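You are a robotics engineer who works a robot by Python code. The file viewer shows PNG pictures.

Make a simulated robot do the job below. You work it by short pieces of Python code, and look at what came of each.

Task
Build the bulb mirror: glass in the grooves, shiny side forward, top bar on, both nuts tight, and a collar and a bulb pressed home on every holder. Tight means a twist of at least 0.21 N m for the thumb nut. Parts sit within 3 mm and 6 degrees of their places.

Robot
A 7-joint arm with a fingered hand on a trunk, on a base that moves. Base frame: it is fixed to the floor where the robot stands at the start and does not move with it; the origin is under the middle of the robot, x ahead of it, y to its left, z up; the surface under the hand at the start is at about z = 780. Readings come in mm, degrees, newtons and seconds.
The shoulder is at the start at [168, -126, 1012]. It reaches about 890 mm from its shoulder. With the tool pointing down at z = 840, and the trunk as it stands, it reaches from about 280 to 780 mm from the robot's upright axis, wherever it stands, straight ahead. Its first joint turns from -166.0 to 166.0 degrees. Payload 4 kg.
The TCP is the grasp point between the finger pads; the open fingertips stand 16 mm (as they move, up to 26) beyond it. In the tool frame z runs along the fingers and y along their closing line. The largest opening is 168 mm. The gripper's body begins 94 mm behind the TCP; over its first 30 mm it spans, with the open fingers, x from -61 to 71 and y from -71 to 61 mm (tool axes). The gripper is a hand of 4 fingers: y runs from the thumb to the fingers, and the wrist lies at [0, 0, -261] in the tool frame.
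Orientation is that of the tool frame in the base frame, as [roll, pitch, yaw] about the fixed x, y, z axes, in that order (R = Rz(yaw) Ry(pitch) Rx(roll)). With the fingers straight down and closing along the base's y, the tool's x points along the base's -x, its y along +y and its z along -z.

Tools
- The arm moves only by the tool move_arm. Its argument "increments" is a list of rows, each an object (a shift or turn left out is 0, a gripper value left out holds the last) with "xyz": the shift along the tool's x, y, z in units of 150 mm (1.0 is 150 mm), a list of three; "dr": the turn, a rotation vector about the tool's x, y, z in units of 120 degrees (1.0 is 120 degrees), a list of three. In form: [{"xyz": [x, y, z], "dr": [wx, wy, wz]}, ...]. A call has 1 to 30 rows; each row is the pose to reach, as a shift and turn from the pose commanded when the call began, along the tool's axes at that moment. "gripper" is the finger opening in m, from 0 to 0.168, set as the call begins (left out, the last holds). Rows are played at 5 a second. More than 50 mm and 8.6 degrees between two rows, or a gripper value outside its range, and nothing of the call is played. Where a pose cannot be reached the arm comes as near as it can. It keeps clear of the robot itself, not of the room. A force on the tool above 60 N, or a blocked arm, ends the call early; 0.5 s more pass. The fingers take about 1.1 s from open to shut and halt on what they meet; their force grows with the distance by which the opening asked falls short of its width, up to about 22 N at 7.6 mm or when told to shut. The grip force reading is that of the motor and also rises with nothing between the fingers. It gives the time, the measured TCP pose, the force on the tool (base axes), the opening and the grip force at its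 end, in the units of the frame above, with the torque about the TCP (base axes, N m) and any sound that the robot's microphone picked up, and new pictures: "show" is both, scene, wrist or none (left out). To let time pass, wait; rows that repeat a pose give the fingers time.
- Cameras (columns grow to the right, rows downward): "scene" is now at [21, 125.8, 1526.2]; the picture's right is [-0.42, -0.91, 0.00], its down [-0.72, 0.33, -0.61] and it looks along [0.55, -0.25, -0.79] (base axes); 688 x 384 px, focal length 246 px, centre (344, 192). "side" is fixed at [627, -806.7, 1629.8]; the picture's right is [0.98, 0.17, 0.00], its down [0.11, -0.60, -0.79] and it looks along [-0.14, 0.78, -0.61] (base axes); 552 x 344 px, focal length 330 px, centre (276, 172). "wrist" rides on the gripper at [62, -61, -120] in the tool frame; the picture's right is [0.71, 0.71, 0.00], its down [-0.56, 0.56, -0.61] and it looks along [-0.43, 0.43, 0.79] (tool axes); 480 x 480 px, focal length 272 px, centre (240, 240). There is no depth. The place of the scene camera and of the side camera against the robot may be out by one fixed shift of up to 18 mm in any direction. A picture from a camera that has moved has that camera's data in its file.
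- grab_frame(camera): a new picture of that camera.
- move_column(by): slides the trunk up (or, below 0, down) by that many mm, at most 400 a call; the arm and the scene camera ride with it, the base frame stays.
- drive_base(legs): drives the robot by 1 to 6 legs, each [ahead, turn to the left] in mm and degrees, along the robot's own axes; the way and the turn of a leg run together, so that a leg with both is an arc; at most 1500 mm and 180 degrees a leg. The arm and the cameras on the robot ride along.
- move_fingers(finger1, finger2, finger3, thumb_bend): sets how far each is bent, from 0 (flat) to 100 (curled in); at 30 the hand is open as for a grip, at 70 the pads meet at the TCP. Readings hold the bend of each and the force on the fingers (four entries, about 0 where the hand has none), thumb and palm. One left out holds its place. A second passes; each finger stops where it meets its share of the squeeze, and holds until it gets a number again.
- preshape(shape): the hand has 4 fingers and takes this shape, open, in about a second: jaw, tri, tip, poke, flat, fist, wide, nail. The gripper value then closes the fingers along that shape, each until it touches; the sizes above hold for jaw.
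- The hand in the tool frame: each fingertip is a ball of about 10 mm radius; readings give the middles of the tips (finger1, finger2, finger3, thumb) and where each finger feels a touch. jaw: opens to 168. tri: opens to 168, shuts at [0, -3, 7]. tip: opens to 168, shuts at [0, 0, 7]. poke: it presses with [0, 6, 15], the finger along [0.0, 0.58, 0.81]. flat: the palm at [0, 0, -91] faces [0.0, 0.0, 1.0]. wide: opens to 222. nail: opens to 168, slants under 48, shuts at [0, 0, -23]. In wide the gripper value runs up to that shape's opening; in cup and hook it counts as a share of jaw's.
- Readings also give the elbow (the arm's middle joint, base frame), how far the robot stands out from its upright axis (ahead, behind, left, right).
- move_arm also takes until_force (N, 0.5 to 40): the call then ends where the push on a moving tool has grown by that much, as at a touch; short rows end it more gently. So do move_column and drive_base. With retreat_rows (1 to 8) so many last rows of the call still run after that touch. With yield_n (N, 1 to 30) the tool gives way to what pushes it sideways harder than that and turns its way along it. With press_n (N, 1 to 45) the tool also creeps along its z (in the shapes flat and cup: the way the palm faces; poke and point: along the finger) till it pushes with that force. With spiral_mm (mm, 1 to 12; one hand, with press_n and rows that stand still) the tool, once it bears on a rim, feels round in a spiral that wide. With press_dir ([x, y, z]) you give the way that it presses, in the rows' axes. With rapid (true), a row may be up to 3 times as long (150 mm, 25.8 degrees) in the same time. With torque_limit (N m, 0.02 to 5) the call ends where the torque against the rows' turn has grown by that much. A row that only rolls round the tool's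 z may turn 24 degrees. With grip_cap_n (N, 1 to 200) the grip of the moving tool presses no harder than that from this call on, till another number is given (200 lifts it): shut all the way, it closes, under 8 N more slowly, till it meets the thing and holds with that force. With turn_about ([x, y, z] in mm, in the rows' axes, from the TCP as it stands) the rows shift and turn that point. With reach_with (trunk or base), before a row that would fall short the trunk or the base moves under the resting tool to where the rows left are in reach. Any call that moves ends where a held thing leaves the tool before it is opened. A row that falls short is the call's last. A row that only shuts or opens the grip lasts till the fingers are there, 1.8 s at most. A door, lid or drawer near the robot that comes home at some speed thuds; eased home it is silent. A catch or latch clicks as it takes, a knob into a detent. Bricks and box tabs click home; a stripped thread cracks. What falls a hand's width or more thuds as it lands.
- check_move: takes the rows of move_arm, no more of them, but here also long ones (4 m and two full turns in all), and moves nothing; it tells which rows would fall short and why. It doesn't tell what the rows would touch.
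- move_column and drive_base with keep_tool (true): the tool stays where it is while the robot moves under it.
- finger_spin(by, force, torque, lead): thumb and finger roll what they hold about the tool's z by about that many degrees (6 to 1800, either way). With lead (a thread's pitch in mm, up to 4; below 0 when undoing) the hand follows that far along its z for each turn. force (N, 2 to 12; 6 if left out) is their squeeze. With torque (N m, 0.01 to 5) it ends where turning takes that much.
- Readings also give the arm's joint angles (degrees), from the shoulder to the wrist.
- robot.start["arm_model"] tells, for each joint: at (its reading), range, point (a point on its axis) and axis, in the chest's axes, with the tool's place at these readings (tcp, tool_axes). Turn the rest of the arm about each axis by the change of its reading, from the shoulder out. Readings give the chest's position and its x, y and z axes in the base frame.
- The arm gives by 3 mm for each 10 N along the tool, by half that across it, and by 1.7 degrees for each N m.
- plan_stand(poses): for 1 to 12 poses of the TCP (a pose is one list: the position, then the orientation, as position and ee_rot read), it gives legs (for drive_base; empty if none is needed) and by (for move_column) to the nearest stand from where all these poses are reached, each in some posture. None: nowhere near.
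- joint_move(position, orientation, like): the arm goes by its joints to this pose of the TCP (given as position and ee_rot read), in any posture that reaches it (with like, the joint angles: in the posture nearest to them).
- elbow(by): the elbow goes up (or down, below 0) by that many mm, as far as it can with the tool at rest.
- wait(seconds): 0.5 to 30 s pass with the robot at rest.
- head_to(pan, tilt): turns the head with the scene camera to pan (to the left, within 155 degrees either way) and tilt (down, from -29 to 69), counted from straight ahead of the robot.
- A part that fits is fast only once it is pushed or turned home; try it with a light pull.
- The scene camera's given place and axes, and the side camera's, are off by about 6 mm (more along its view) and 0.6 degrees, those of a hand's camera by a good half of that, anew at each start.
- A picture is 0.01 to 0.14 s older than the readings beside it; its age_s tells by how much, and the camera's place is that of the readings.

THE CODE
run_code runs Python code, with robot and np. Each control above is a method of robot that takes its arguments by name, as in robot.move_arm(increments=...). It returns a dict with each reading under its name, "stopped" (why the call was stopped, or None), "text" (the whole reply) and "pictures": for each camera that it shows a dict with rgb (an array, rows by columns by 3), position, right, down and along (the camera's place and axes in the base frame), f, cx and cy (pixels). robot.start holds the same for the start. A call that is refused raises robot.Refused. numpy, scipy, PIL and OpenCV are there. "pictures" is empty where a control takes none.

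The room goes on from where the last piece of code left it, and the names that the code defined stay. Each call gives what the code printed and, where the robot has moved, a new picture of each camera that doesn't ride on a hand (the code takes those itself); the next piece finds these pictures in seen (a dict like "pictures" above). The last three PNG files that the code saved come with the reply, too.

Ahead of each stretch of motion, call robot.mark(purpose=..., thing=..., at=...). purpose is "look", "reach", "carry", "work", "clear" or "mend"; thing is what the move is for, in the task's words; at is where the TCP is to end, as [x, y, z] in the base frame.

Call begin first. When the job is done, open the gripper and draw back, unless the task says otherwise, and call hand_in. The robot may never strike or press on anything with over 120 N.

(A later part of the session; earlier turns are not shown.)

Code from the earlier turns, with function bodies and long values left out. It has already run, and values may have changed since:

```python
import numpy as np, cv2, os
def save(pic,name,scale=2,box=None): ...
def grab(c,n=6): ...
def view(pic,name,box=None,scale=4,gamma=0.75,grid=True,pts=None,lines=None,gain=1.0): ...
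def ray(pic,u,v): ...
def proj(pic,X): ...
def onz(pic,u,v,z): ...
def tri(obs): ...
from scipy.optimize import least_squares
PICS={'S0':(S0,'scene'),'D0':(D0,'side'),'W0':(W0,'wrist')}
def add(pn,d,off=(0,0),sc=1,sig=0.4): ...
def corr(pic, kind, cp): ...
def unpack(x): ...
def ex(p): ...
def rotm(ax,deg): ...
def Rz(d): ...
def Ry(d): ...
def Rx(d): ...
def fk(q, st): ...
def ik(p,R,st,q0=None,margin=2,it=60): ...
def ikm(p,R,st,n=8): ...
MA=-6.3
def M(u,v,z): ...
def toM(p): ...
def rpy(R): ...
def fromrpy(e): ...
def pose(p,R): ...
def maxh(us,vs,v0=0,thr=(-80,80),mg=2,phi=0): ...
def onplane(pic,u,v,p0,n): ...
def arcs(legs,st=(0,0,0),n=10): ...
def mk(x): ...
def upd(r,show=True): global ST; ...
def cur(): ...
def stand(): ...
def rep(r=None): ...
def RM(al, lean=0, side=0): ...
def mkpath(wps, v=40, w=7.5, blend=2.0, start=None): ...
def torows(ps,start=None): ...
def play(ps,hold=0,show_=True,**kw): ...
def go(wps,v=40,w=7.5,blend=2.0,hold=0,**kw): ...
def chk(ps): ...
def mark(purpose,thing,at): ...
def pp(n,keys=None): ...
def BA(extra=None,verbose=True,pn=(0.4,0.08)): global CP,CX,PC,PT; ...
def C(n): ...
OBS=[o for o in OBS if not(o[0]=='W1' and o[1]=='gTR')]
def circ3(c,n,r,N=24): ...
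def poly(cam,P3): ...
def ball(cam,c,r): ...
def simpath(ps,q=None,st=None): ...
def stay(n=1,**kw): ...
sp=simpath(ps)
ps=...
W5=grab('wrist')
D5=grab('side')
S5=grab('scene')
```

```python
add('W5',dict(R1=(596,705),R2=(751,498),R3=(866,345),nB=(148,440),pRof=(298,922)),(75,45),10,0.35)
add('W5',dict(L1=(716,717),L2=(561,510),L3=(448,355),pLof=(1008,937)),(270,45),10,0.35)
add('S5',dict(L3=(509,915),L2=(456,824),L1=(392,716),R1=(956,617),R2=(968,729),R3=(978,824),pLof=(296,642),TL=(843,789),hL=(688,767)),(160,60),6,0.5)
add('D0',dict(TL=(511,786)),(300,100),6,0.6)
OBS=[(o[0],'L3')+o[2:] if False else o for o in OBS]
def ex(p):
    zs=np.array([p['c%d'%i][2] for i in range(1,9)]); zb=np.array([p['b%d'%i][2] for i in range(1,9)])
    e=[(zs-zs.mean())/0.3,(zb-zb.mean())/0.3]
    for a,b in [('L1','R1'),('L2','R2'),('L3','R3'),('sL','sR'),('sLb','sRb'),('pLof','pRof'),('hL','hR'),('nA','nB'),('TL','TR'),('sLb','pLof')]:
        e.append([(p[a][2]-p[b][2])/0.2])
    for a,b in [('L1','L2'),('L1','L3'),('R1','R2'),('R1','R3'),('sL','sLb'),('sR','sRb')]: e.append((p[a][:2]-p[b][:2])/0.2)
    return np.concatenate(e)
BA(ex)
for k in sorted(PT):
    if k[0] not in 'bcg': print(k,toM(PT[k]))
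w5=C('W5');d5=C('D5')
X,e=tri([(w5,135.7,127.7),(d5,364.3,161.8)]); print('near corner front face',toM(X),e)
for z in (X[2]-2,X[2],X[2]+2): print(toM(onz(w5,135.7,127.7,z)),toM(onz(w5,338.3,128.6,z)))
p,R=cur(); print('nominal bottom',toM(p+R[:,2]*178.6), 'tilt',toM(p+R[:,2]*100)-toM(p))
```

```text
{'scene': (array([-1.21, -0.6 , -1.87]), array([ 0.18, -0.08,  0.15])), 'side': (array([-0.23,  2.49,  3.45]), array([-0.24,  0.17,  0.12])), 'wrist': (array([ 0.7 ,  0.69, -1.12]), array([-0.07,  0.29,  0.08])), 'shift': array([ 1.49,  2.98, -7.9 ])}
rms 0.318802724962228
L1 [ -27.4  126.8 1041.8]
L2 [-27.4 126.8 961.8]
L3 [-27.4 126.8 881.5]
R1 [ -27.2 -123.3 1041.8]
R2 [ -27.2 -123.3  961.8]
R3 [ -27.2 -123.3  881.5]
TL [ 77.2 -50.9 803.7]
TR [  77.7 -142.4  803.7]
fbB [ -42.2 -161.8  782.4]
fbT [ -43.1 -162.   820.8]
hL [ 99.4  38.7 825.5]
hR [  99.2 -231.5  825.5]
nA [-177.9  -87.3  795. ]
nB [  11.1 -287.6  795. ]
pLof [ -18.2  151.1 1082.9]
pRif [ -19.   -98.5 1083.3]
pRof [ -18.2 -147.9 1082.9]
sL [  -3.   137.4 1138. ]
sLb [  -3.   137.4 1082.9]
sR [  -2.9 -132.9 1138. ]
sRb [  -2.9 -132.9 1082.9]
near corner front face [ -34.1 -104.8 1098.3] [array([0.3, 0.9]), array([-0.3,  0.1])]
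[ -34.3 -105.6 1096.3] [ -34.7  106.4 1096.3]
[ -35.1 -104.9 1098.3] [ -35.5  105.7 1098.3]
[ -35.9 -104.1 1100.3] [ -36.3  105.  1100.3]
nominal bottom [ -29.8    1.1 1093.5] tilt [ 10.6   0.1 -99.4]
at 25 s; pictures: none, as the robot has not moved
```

```python
p,R=cur(); gb=R.T@(M(-32.2,0.4,1096)-p); print(gb)
def gpose(u,v,z,lean,yaw=0,side=0):
    R=RM(180+yaw,lean,side); return M(u,v,z)-R@gb,R
ps=mkpath([gpose(-6,1.8,1091,5.2),gpose(-3,1.8,1087.5,4.8)+(4,)],v=10,blend=1.5)
chk(ps)
r=play(ps,hold=2)
p,R=cur(); print('bottom',toM(p+R@gb))
W6=grab('wrist'); PICS['W6']=(W6,'wrist');D6=grab('side');PICS['D6']=(D6,'side')
view(W6,'a.png',(85,75,185,165),12,gamma=1.0,gain=1.4)
view(W6,'b.png',(290,75,390,165),12,gamma=1.0,gain=1.4)
view(D6,'c.png',(350,105,395,190),15,gamma=1.0,gain=1.3)
```

```text
[  1.1  -2.  175.9]
every row is in reach
fingertips at the last pose, as now bent (base frame): [[761.0, 59.0, 1256.0], [778.0, 56.0, 1258.0], [776.0, 39.0, 1258.0], [758.0, 41.0, 1257.0]]
t 26.8 M [ -14.7    0.8 1262.4] rpy [176.7, 3.5, 128.3] F [-0.3, 0.3, -5.5] T [0.0, 0.03, 0.03] w 12.1 gf 22.2 stop None
   q [2.0, -24.3, 6.7, 55.9, -6.9, 113.6, -5.1] chest [256.5, -109.7, 1103.4] ff [25.3, 24.3, 22.0, 0.0, 20.2, 0.1]
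   extra {'mean force': [0.1, 0.06, -5.31], 'touch': [[8.7, 3.3, 6.2], [4.6, 7.8, 6.5], [-8.1, -4.0, 6.6], [-3.8, -8.7, 4.8]], "joints allow a turn about the tool's z of": [200.0, -170.0]}
bottom [  -2.1   -0.4 1087. ]
at 27 s; pictures: scene, side, a.png, b.png, c.png
```

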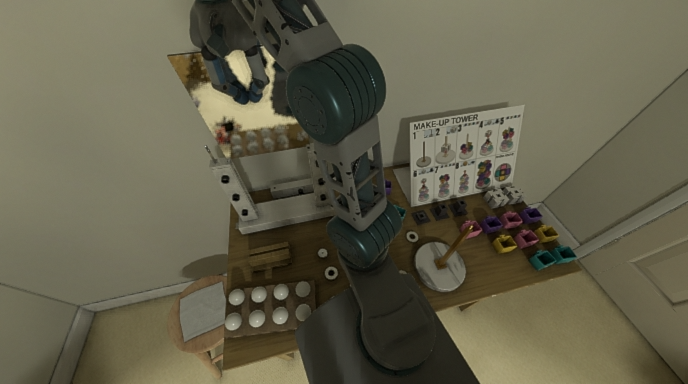

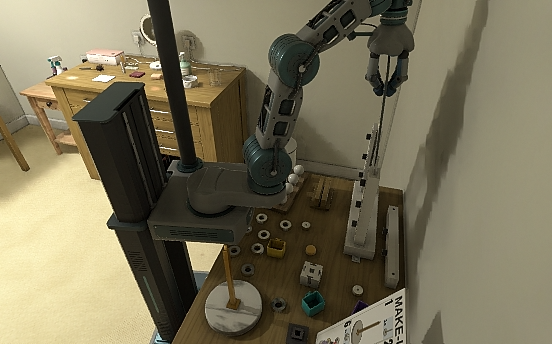

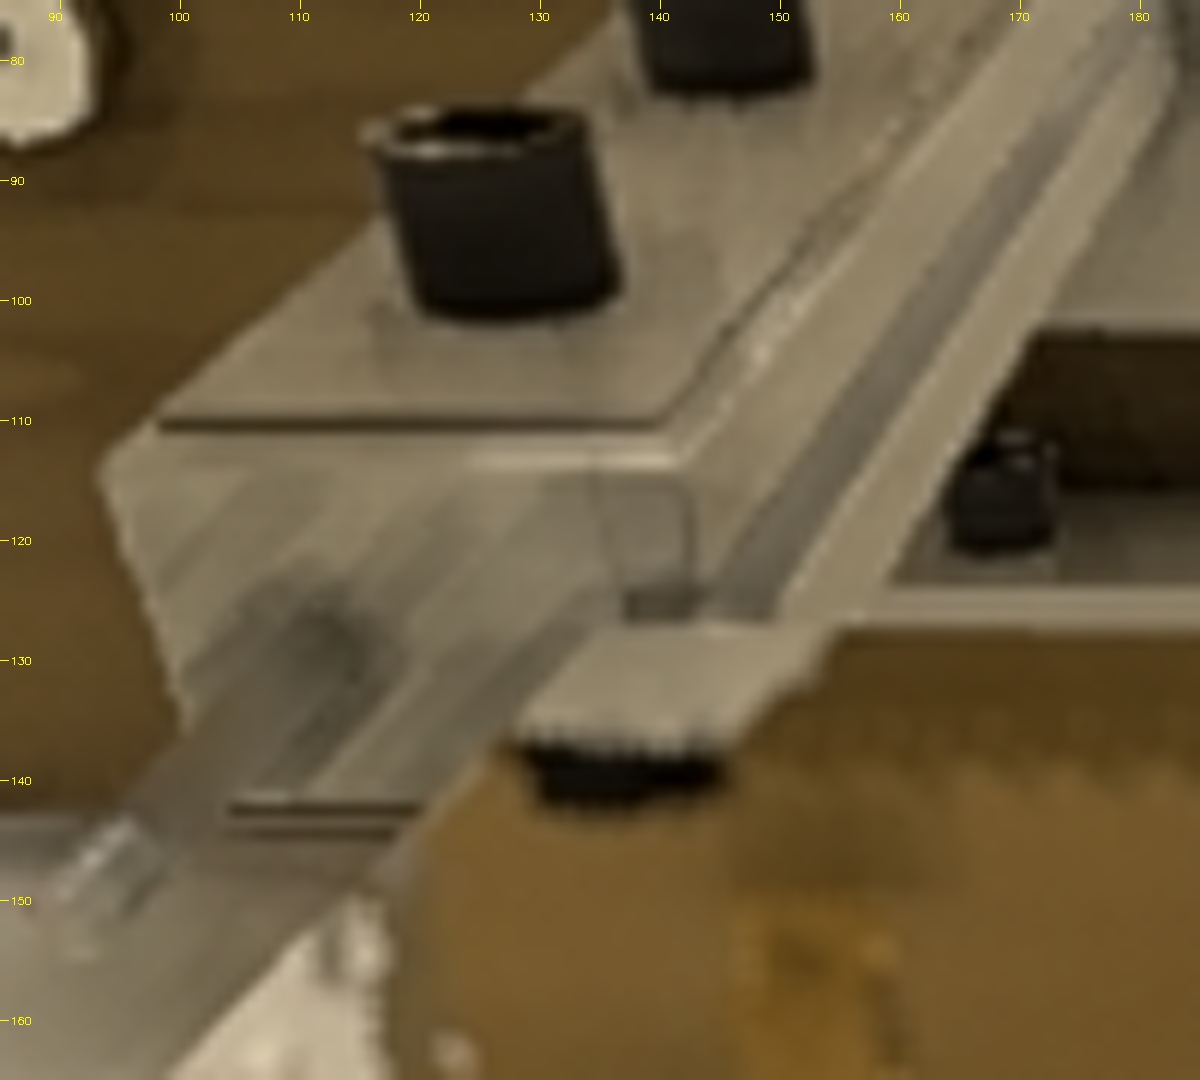

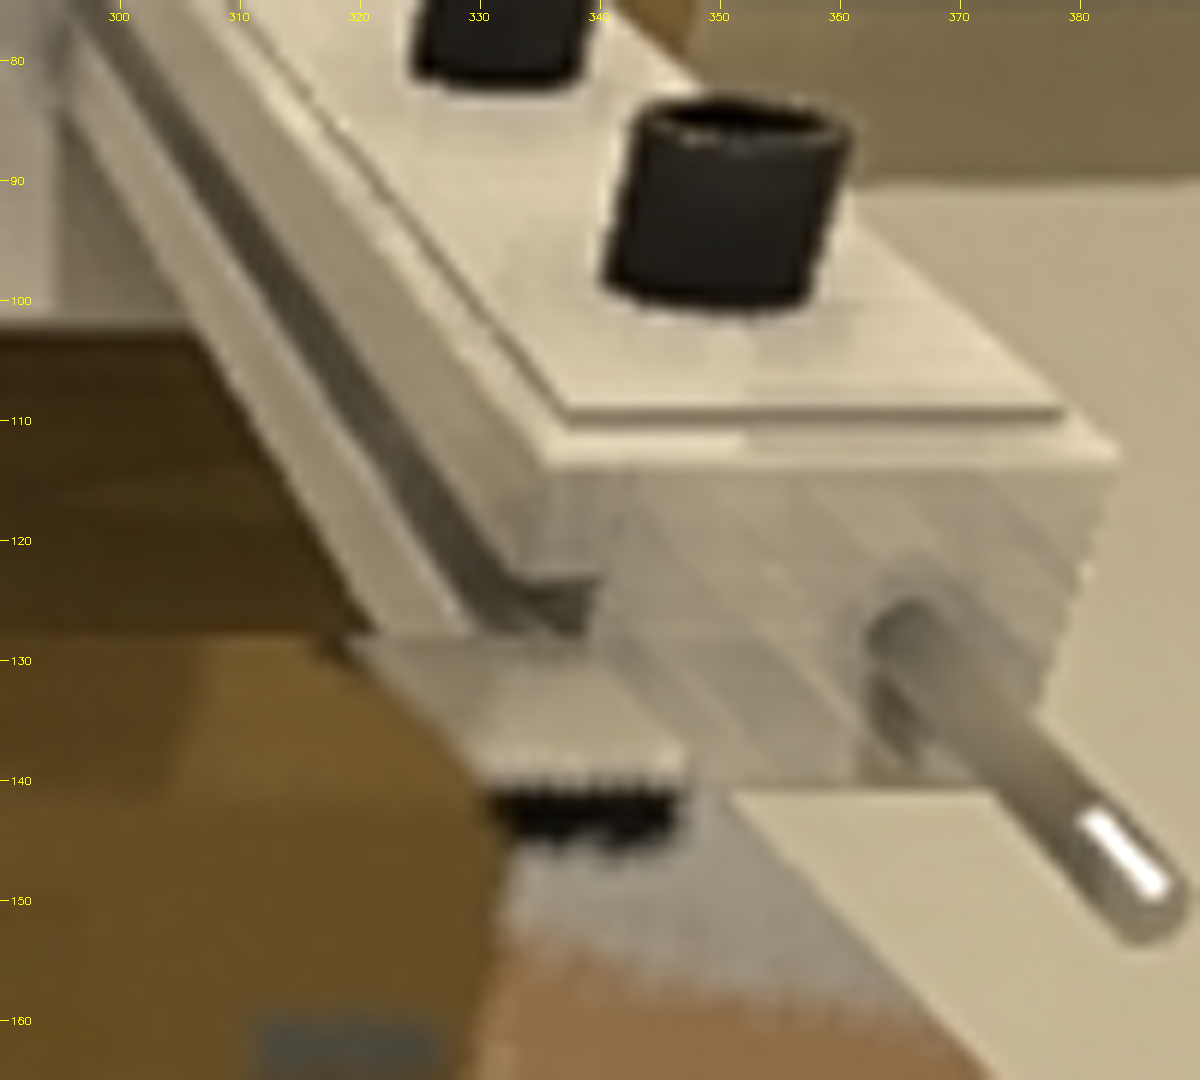

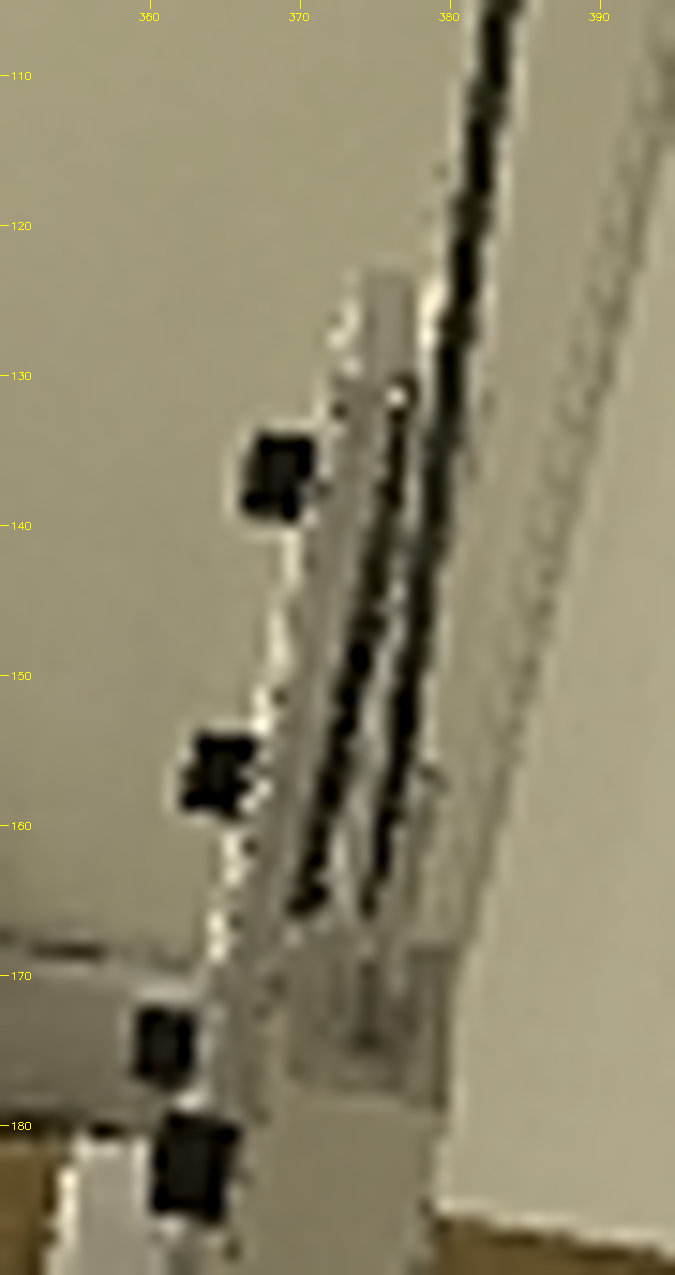

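```python
from scipy.ndimage import map_coordinates, gaussian_filter1d
def samp(pic,uv,ch=None):
    a=np.asarray(pic['rgb'],float); uv=np.asarray(uv,float)
    return np.stack([map_coordinates(a[...,c],[uv[...,1]-0.5,uv[...,0]-0.5],order=3,mode='nearest') for c in range(3)],-1)
def edge(pic,a,b,half=2.5,n=None,ret=False):
    a=np.array(a,float);b=np.array(b,float);L=np.linalg.norm(b-a);t=(b-a)/L;nn=np.array([-t[1],t[0]])
    ss=np.linspace(0,L,n or max(3,int(L))); oo=np.arange(-half-1,half+1.01,0.1)
    im=samp(pic,a+ss[:,None,None]*t+oo[None,:,None]*nn)
    g=np.linalg.norm(gaussian_filter1d(im,5,axis=1,order=1),axis=2); g[:,:10]=0;g[:,-10:]=0
    off=oo[g.argmax(1)]; wt=g.max(1)
    r=least_squares(lambda x:(x[0]+x[1]*(ss/L)-off)*np.sqrt(wt/wt.mean()),[np.median(off),0],loss='cauchy',f_scale=0.3)
    return a+nn*r.x[0],b+nn*(r.x[0]+r.x[1])
def isect(l1,l2):
    A=np.stack([l1[1]-l1[0],l2[0]-l2[1]],1); t=np.linalg.solve(A,l2[0]-l1[0]); return l1[0]+t[0]*(l1[1]-l1[0])
add('W6',dict(pRof=(97,468),pRif=(683,465),R1=(492,212)),(85,75),12,0.35)
add('W6',dict(pLif=(542,465),pLof=(1120,462),L1=(725,205),sLb=(903,637),sL=(1143,903)),(290,75),12,0.35)
BA(ex)
w6=C('W6')
eb=edge(W6,(160,127.3),(312,128)); er=edge(W6,(113,151.5),(85,180)); el=edge(W6,(351.5,141.5),(385,178))
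cr=isect(eb,er);cl=isect(eb,el); print(eb,cr,cl)
zt=toM(PT['pLof'])[2]; print('zt',zt)
for z in (1085,1087,1089): print('glass',toM(onz(w6,*cr,z)),toM(onz(w6,*cl,z)))
for nm,a,b in [('Lfront',(340,113.8),(380,113.6)),('Llip',(334,123.3),(339,123.2)),('Lbot',(339.8,124),(339,127.5)),('Lback',(353,140.8),(371,140.8)),('Lout',(382.5,116),(377,133)),('Rlip',(137.5,124.2),(142,124.2)),('Rbot',(136.7,124.6),(137.1,126.3)),('Rout',(94,116),(100,135)),('Rfront',(125,114.2),(141,114.2))]:
    e=edge(W6,a,b,1.2); print(nm,e,[toM(onz(w6,*x,zt)) for x in e])
d6=C('D6')
def linec(pic,ys,x0f,half=2.5):
    out=[]
    for y in ys:
        xs=x0f(y)+np.arange(-half,half+.01,.1); v=samp(pic,np.stack([xs,np.full_like(xs,y)],1)).mean(1); wv=np.clip(np.percentile(v,70)*0.8-v,0,None); out.append(((xs*wv).sum()/wv.sum(),y))
    return np.array(out)
gl=linec(D6,np.arange(100.5,164),lambda y:374.7+(166-y)*0.142); pf=np.polyfit(gl[:,1],gl[:,0],1)
print('side glass near edge',[toM(onplane(d6,np.polyval(pf,y),y,M(0,-104.5,0),Rz(MA)[:,1])) for y in (100,130,165.8)])
gl=linec(D5,np.arange(133.5,163),lambda y:370.4+(165-y)*0.215); pf=np.polyfit(gl[:,1],gl[:,0],1)
print('side groove',[toM(onplane(d6,np.polyval(pf,y),y,M(0,107,0),Rz(MA)[:,1])) for y in (133,163)])
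```

```text
{'scene': (array([-1.28, -0.55, -2.1 ]), array([ 0.18, -0.08,  0.13])), 'side': (array([-0.08,  2.64,  3.19]), array([-0.24,  0.16,  0.1 ])), 'wrist': (array([ 0.41,  0.68, -1.1 ]), array([-0.06,  0.31,  0.07])), 'shift': array([ 1.62,  3.  , -7.86])}
rms 0.3333606845375803
(array([160. , 127.4]), array([312. , 128.3])) [134.4 127.3] [338.5 128.5]
zt 1082.7859930905538
glass [  -5.1 -107.9 1085. ] [  -3.3  108.4 1085. ]
glass [  -5.8 -107.1 1087. ] [  -4.1  107.7 1087. ]
glass [  -6.5 -106.4 1089. ] [  -4.8  107.  1089. ]
Lfront (array([340. , 113.7]), array([380. , 114.2])) [array([ -17.5,  107.2, 1082.8]), array([ -16.9,  148.7, 1082.8])]
Llip (array([334. , 123.3]), array([339. , 123.2])) [array([  -7.9,  103.2, 1082.8]), array([  -8. ,  108.5, 1082.8])]
Lbot (array([339.8, 124. ]), array([338.9, 127.5])) [array([  -7.1,  109.5, 1082.8]), array([  -3.5,  109.4, 1082.8])]
Lback (array([353. , 141.1]), array([371., 141.])) [array([  11.3,  128.7, 1082.8]), array([  11.3,  148.5, 1082.8])]
Lout (array([382.4, 116. ]), array([376.8, 132.9])) [array([ -15.2,  151.7, 1082.8]), array([   2.4,  152. , 1082.8])]
Rlip (array([137.5, 124. ]), array([142. , 123.5])) [array([  -7.7, -104.5, 1082.8]), array([  -8.2,  -99.6, 1082.8])]
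Rbot (array([136.7, 124.6]), array([137.1, 126.3])) [array([  -7.1, -105.5, 1082.8]), array([  -5.3, -105.6, 1082.8])]
Rout (array([ 93.7, 116.1]), array([100.2, 134.9])) [array([ -15.8, -147.8, 1082.8]), array([   3.8, -148. , 1082.8])]
Rfront (array([125. , 114.3]), array([141. , 114.2])) [array([ -17.5, -114.9, 1082.8]), array([ -17.6,  -98.4, 1082.8])]
side glass near edge [array([ -16.9, -104.5, 1279.7]), array([ -11.6, -104.5, 1200. ]), array([  -4.4, -104.5, 1091. ])]
side groove [array([  -3.2,  107. , 1071. ]), array([ -3.4, 107. , 952.3])]
at 27 s; pictures: none, as the robot has not moved
```

```python
p,R=cur()
def toMv(v): return Rz(MA).T@np.array(v)
print('tool z',toMv(R[:,2])*100,'edge dir',toMv(R@np.array([1,1,0])/np.sqrt(2))*100)
er2=edge(W6,(112,152.5),(10,258),3); el2=edge(W6,(352,142),(470,270),3)
n=Rz(MA)@rotm([0,1,0],-3.9)@rotm([0,0,1],-0.45)@np.array([1,0,0])
for e in (er2,el2): print(e,[toM(onplane(w6,*x,M(-6,0,1089),n)) for x in e])
view(W6,'a.png',(0,30,480,300),2.7,gain=1.2,lines=[er2,el2,eb])
```

```text
tool z [  8.4  -0.3 -99.6] edge dir [  0.5 100.   -0.3]
(array([111.5, 152. ]), array([  9.9, 257.9])) [array([ -11.6, -104.7, 1158.3]), array([ -20.5, -103.6, 1289.8])]
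(array([351.6, 142.4]), array([471.5, 268.7])) [array([  -8.1,  106.8, 1132. ]), array([ -19.3,  108.3, 1296. ])]
at 27 s; pictures: a.png
```

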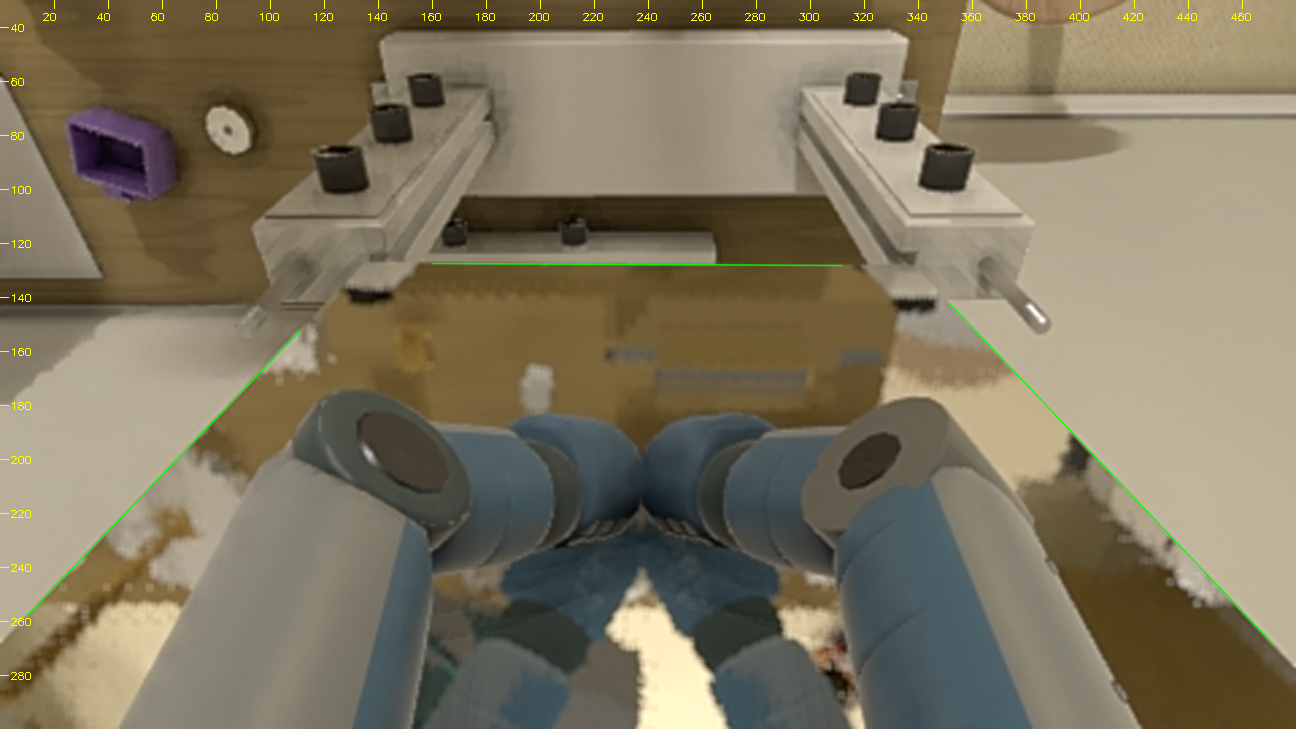

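```python
p,R=cur()
gb=R.T@(M(-3.8,0.4,1090.5)-p); gR=R.T@(Rz(MA)@Rx(-0.53)@Ry(-3.9)@Rz(-0.46))
def gpose(u,v,z,lean,yaw=0,side=0):
    R=Rz(MA)@Rx(side)@Ry(-lean)@Rz(yaw)@gR.T; return M(u,v,z)-R@gb,R
def gstate():
    p,R=cur(); G=Rz(MA).T@R@gR
    return toM(p+R@gb),np.degrees([G[0,2]*-1,-G[0,1],G[2,1]])
mark('work','glass',gpose(-3.1,1.95,822,0)[0])
ps=mkpath([gpose(-3.1,1.95,1087.5,3.6)+(2,),gpose(-3.1,1.95,1066,2.0)+(3,)],blend=1)
print(len(ps)); chk(ps)
r=play(ps,until_force=4)
print(gstate())
W7=grab('wrist',3); view(W7,'a.png',(70,50,410,190),3.8,gain=1.2)
```

```text
10
every row is in reach
fingertips at the last pose, as now bent (base frame): [[767.0, 58.0, 1232.0], [784.0, 56.0, 1233.0], [782.0, 39.0, 1233.0], [765.0, 40.0, 1233.0]]
t 28.4 M [ -12.     3.  1255.6] rpy [176.8, 2.4, 128.9] F [0.4, 0.0, -5.0] T [-0.04, 0.0, 0.01] w 11.6 gf 21.7 stop stopped in row 6: the force on the tool changed by as much as was asked; the commanded pose now lies on the row's line, as far along as the tool got
   q [2.8, -25.1, 6.7, 57.6, -4.8, 112.2, -7.4] chest [255.1, -110.1, 1104.0] ff [25.5, 24.2, 22.0, 0.1, 19.9, 0.0]
   extra {'touch': [[8.8, 3.9, 6.0], [3.9, 8.1, 5.9], [-8.1, -3.6, 6.6], [-4.3, -8.8, 4.9]], "joints allow a turn about the tool's z of": [200.0, -170.0], 'stopped in row 6': "the force on the tool changed by as much as was asked; the commanded pose now lies on the row's line, as far along as the tool got"}
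(array([  -3.7,    4.8, 1083.6]), array([3.1, 0.1, 0.2]))
at 28 s; pictures: scene, side, a.png
```

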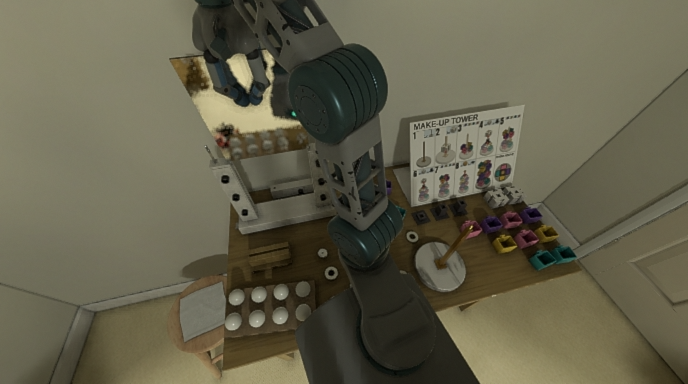

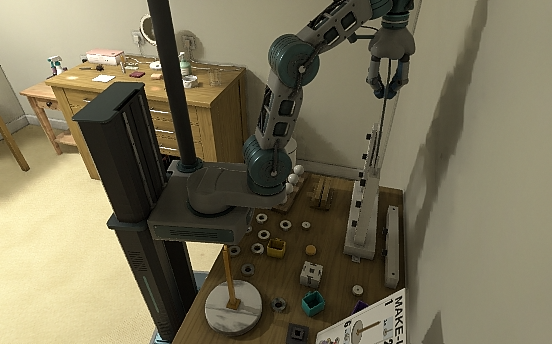

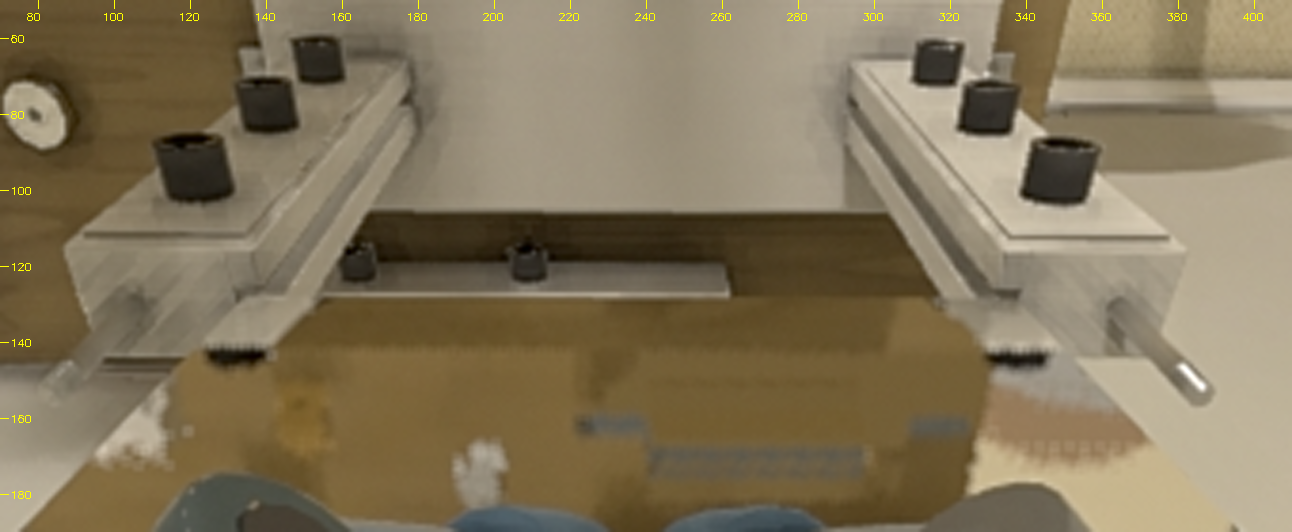

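```python
def nudge(du=0,dv=0,dz=0,n=2,**kw):
    p,R=cur(); dp=Rz(MA)@np.array([du,dv,dz],float)
    return play([(p+dp*(i+1)/n,R) for i in range(n)],**kw)
r=nudge(0.4,-2.4,0.6,n=1,hold=1)
print(gstate())
W7=grab('wrist',4); view(W7,'a.png',(110,100,170,150),12,gain=1.4,gamma=1);view(W7,'b.png',(305,100,365,150),12,gain=1.4,gamma=1)
```

```text
t 29.3 M [ -13.7   -0.4 1255.9] rpy [176.7, 2.4, 128.8] F [-0.9, 0.9, -5.9] T [-0.01, 0.03, 0.0] w 11.6 gf 21.9 stop None
   q [3.2, -25.2, 6.2, 58.2, -4.7, 111.9, -7.7] chest [254.8, -110.1, 1104.0] ff [25.8, 24.6, 21.9, 0.0, 19.9, 0.0]
   extra {'touch': [[8.7, 4.7, 5.3], [3.7, 7.4, 5.6], [-8.2, -4.3, 5.9], [-3.8, -8.3, 5.1]], "joints allow a turn about the tool's z of": [200.0, -170.0]}
(array([  -5.2,    1.6, 1083.9]), array([3.1, 0. , 0.3]))
at 29 s; pictures: scene, side, a.png, b.png
```

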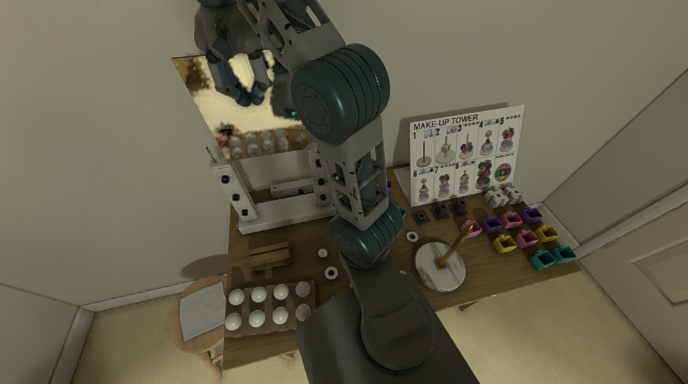

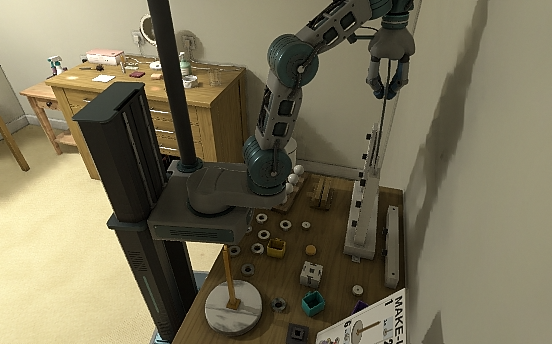

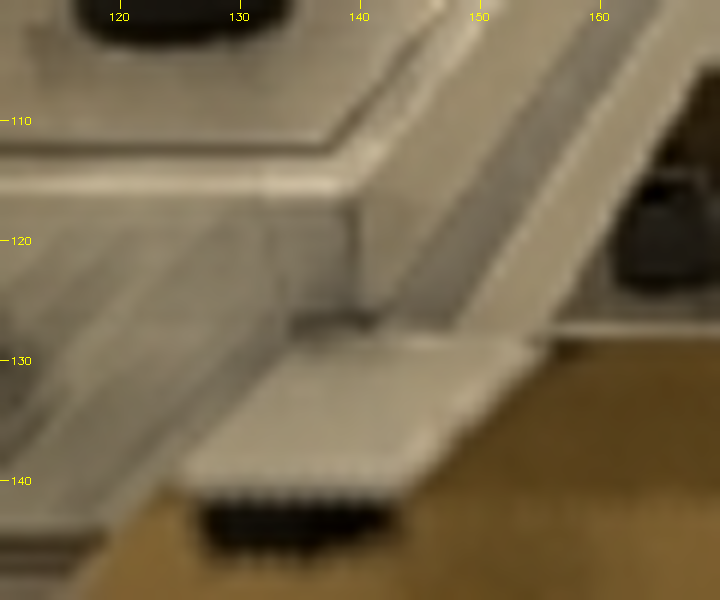

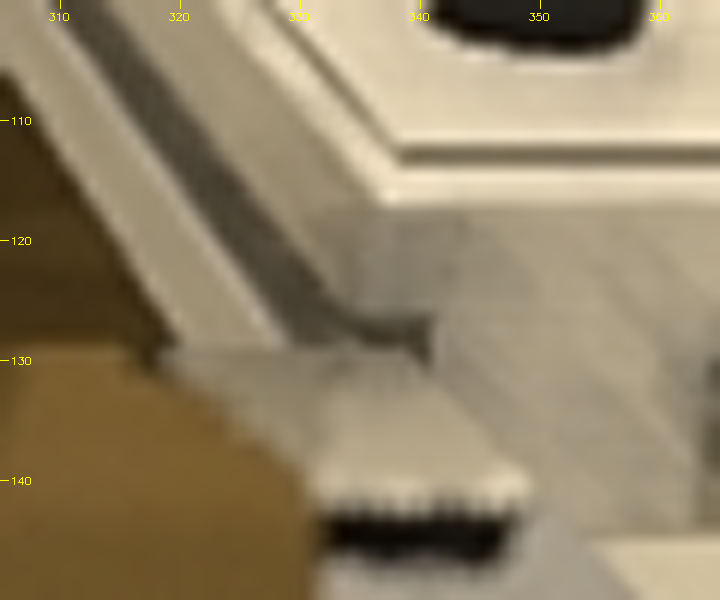

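```python
ps=mkpath([gpose(-4.2,2.5,1083,3.0)+(1.5,),gpose(-3.6,2.3,1066,1.8)+(3,)],blend=1)
r=play(ps,until_force=4)
print(gstate())
W7=grab('wrist',4); view(W7,'a.png',(100,90,170,150),10,gain=1.4,gamma=1);view(W7,'b.png',(305,90,375,150),10,gain=1.4,gamma=1)
```

```text
t 31.6 M [  -6.4    1.3 1238.5] rpy [178.0, 1.8, 129.0] F [-1.2, 0.7, -5.5] T [0.02, 0.0, 0.03] w 11.6 gf 22.1 stop None
   q [3.9, -25.8, 6.9, 61.4, -4.0, 109.4, -8.4] chest [254.8, -110.1, 1104.0] ff [26.0, 24.6, 22.2, 0.0, 20.0, 0.1]
   extra {'touch': [[8.7, 4.1, 6.7], [3.5, 7.7, 6.3], [-8.1, -3.8, 6.1], [-3.9, -9.2, 4.7]], "joints allow a turn about the tool's z of": [200.0, -170.0]}
(array([  -1.9,    1.9, 1066.3]), array([ 1.8,  0.2, -0.2]))
at 32 s; pictures: scene, side, a.png, b.png
```

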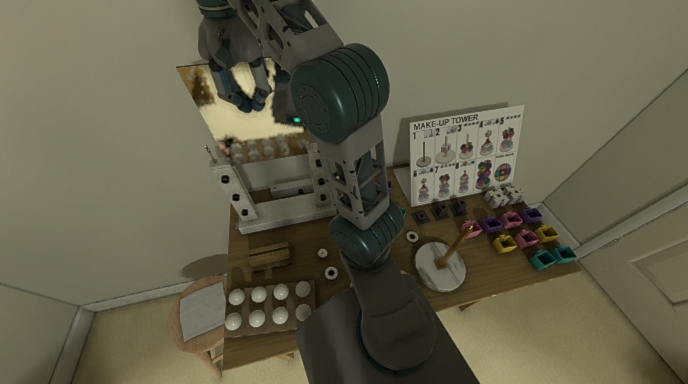

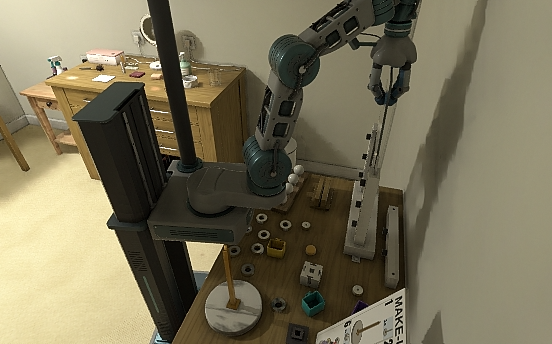

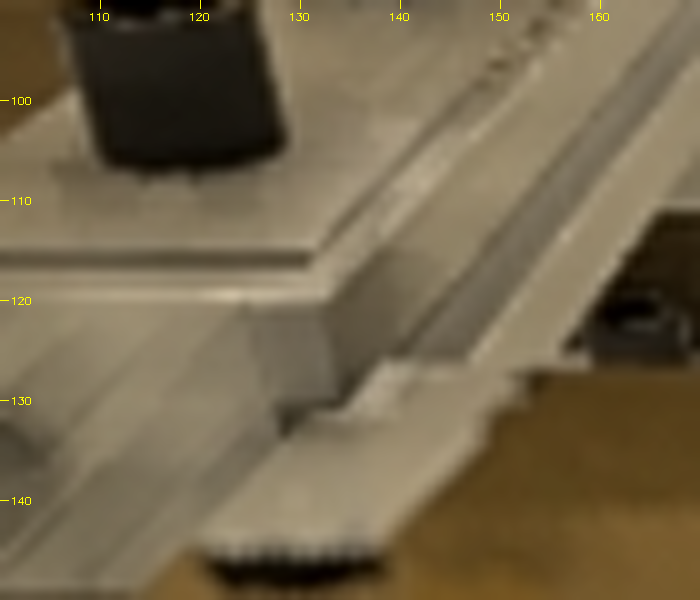

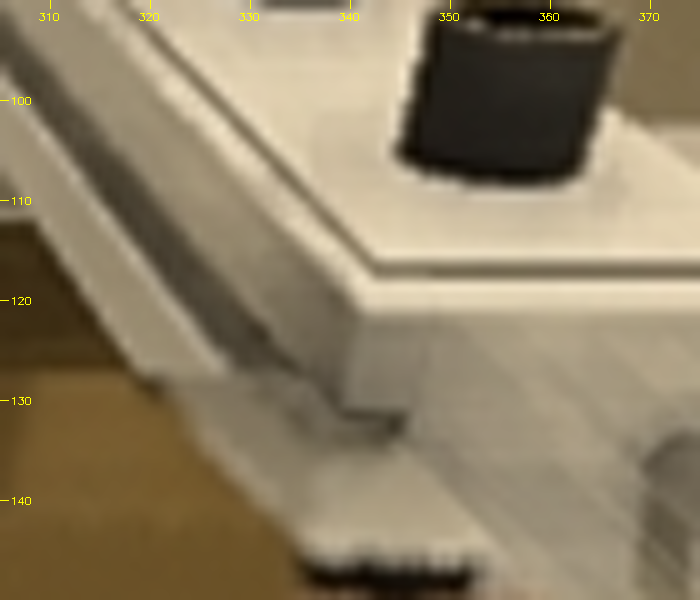

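```python
ps=mkpath([gpose(-2.6,1.95,1040,0.3)+(5,),gpose(-2.8,1.95,1000,-0.2)+(10,),gpose(-3.1,1.95,832,-0.2)+(12,),gpose(-3.1,1.95,814,-0.2)+(3,)],blend=1)
print(len(ps))
r=play(ps,until_force=7)
print(gstate())
W8=grab('wrist',4); view(W8,'a.png',(0,30,480,300),2.7,gain=1.2)
```

```text
31
t 43.0 M [ -2.4   1.3 998.6] rpy [179.3, 0.0, 128.6] F [0.2, 0.4, -3.1] T [-0.01, 0.0, 0.03] w 11.5 gf 22.0 stop stopped in row 13: the force on the tool changed by as much as was asked; the commanded pose now lies on the row's line, as far along as the tool got
   q [12.7, -37.6, 8.4, 108.9, -0.2, 62.0, -8.6] chest [254.7, -110.1, 1103.9] ff [30.8, 28.7, 25.8, 0.0, 22.6, 0.1]
   extra {'touch': [[7.7, 3.3, 6.6], [3.7, 8.0, 6.1], [-8.4, -5.0, 6.1], [-3.5, -9.1, 5.2]], "joints allow a turn about the tool's z of": [200.0, -170.0], 'stopped in row 13': "the force on the tool changed by as much as was asked; the commanded pose now lies on the row's line, as far along as the tool got"}
(array([ -4.4,   2.9, 826.4]), array([-0.4, -0.2,  0.1]))
at 43 s; pictures: scene, side, a.png
```

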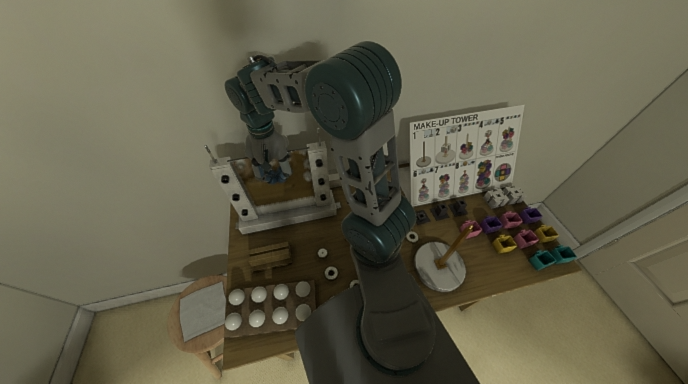

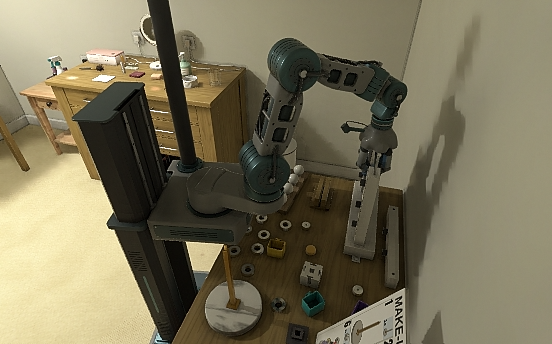

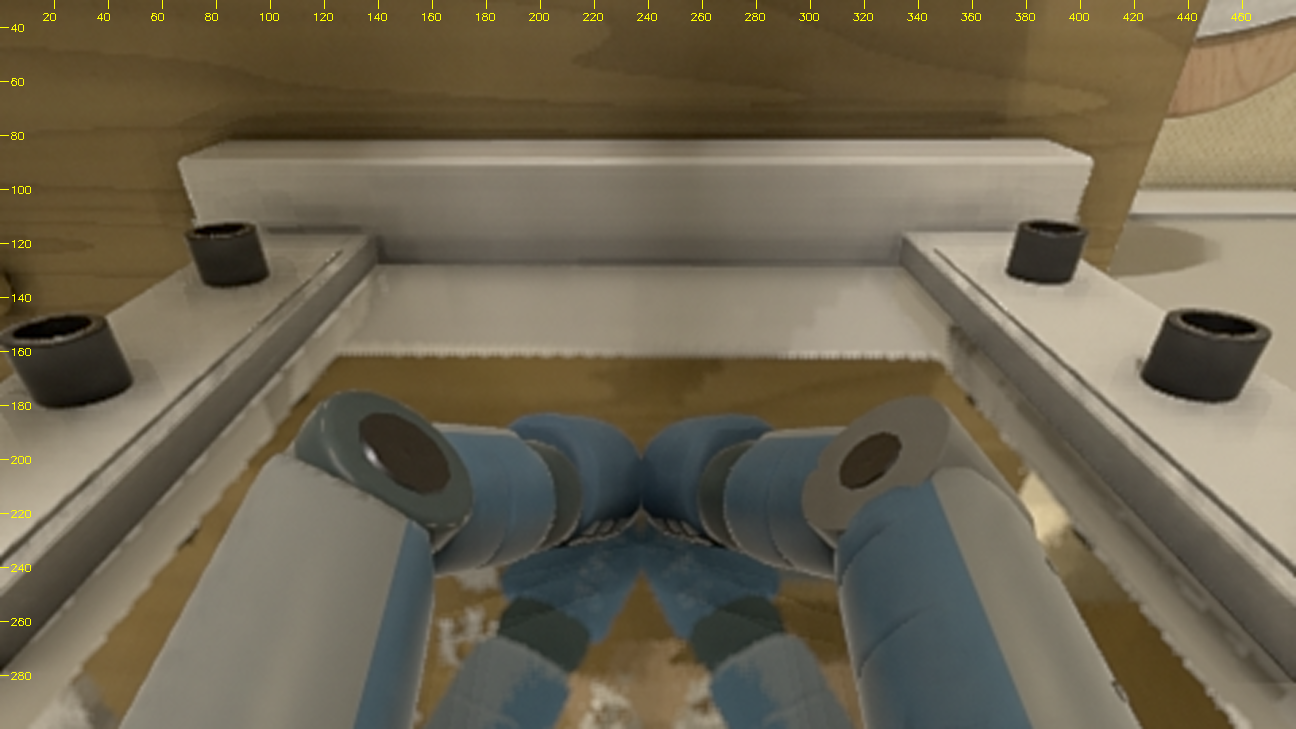

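```python
S8=grab('scene');D8=grab('side');PICS.update(W8=(W8,'wrist'),S8=(S8,'scene'),D8=(D8,'side'))
add('W8',dict(fbT=(178,160),fbB=(226,142),R3=(228,254),L3=(1045,252)),(0,30),2.7,0.5)
view(S8,'a.png',(205,135,345,240),9,gain=1.3)
view(W8,'b.png',(60,70,180,170),10,gain=1.3,gamma=1)
view(W8,'c.png',(300,70,420,170),10,gain=1.3,gamma=1)
```

```text
at 43 s; pictures: a.png, b.png, c.png
```

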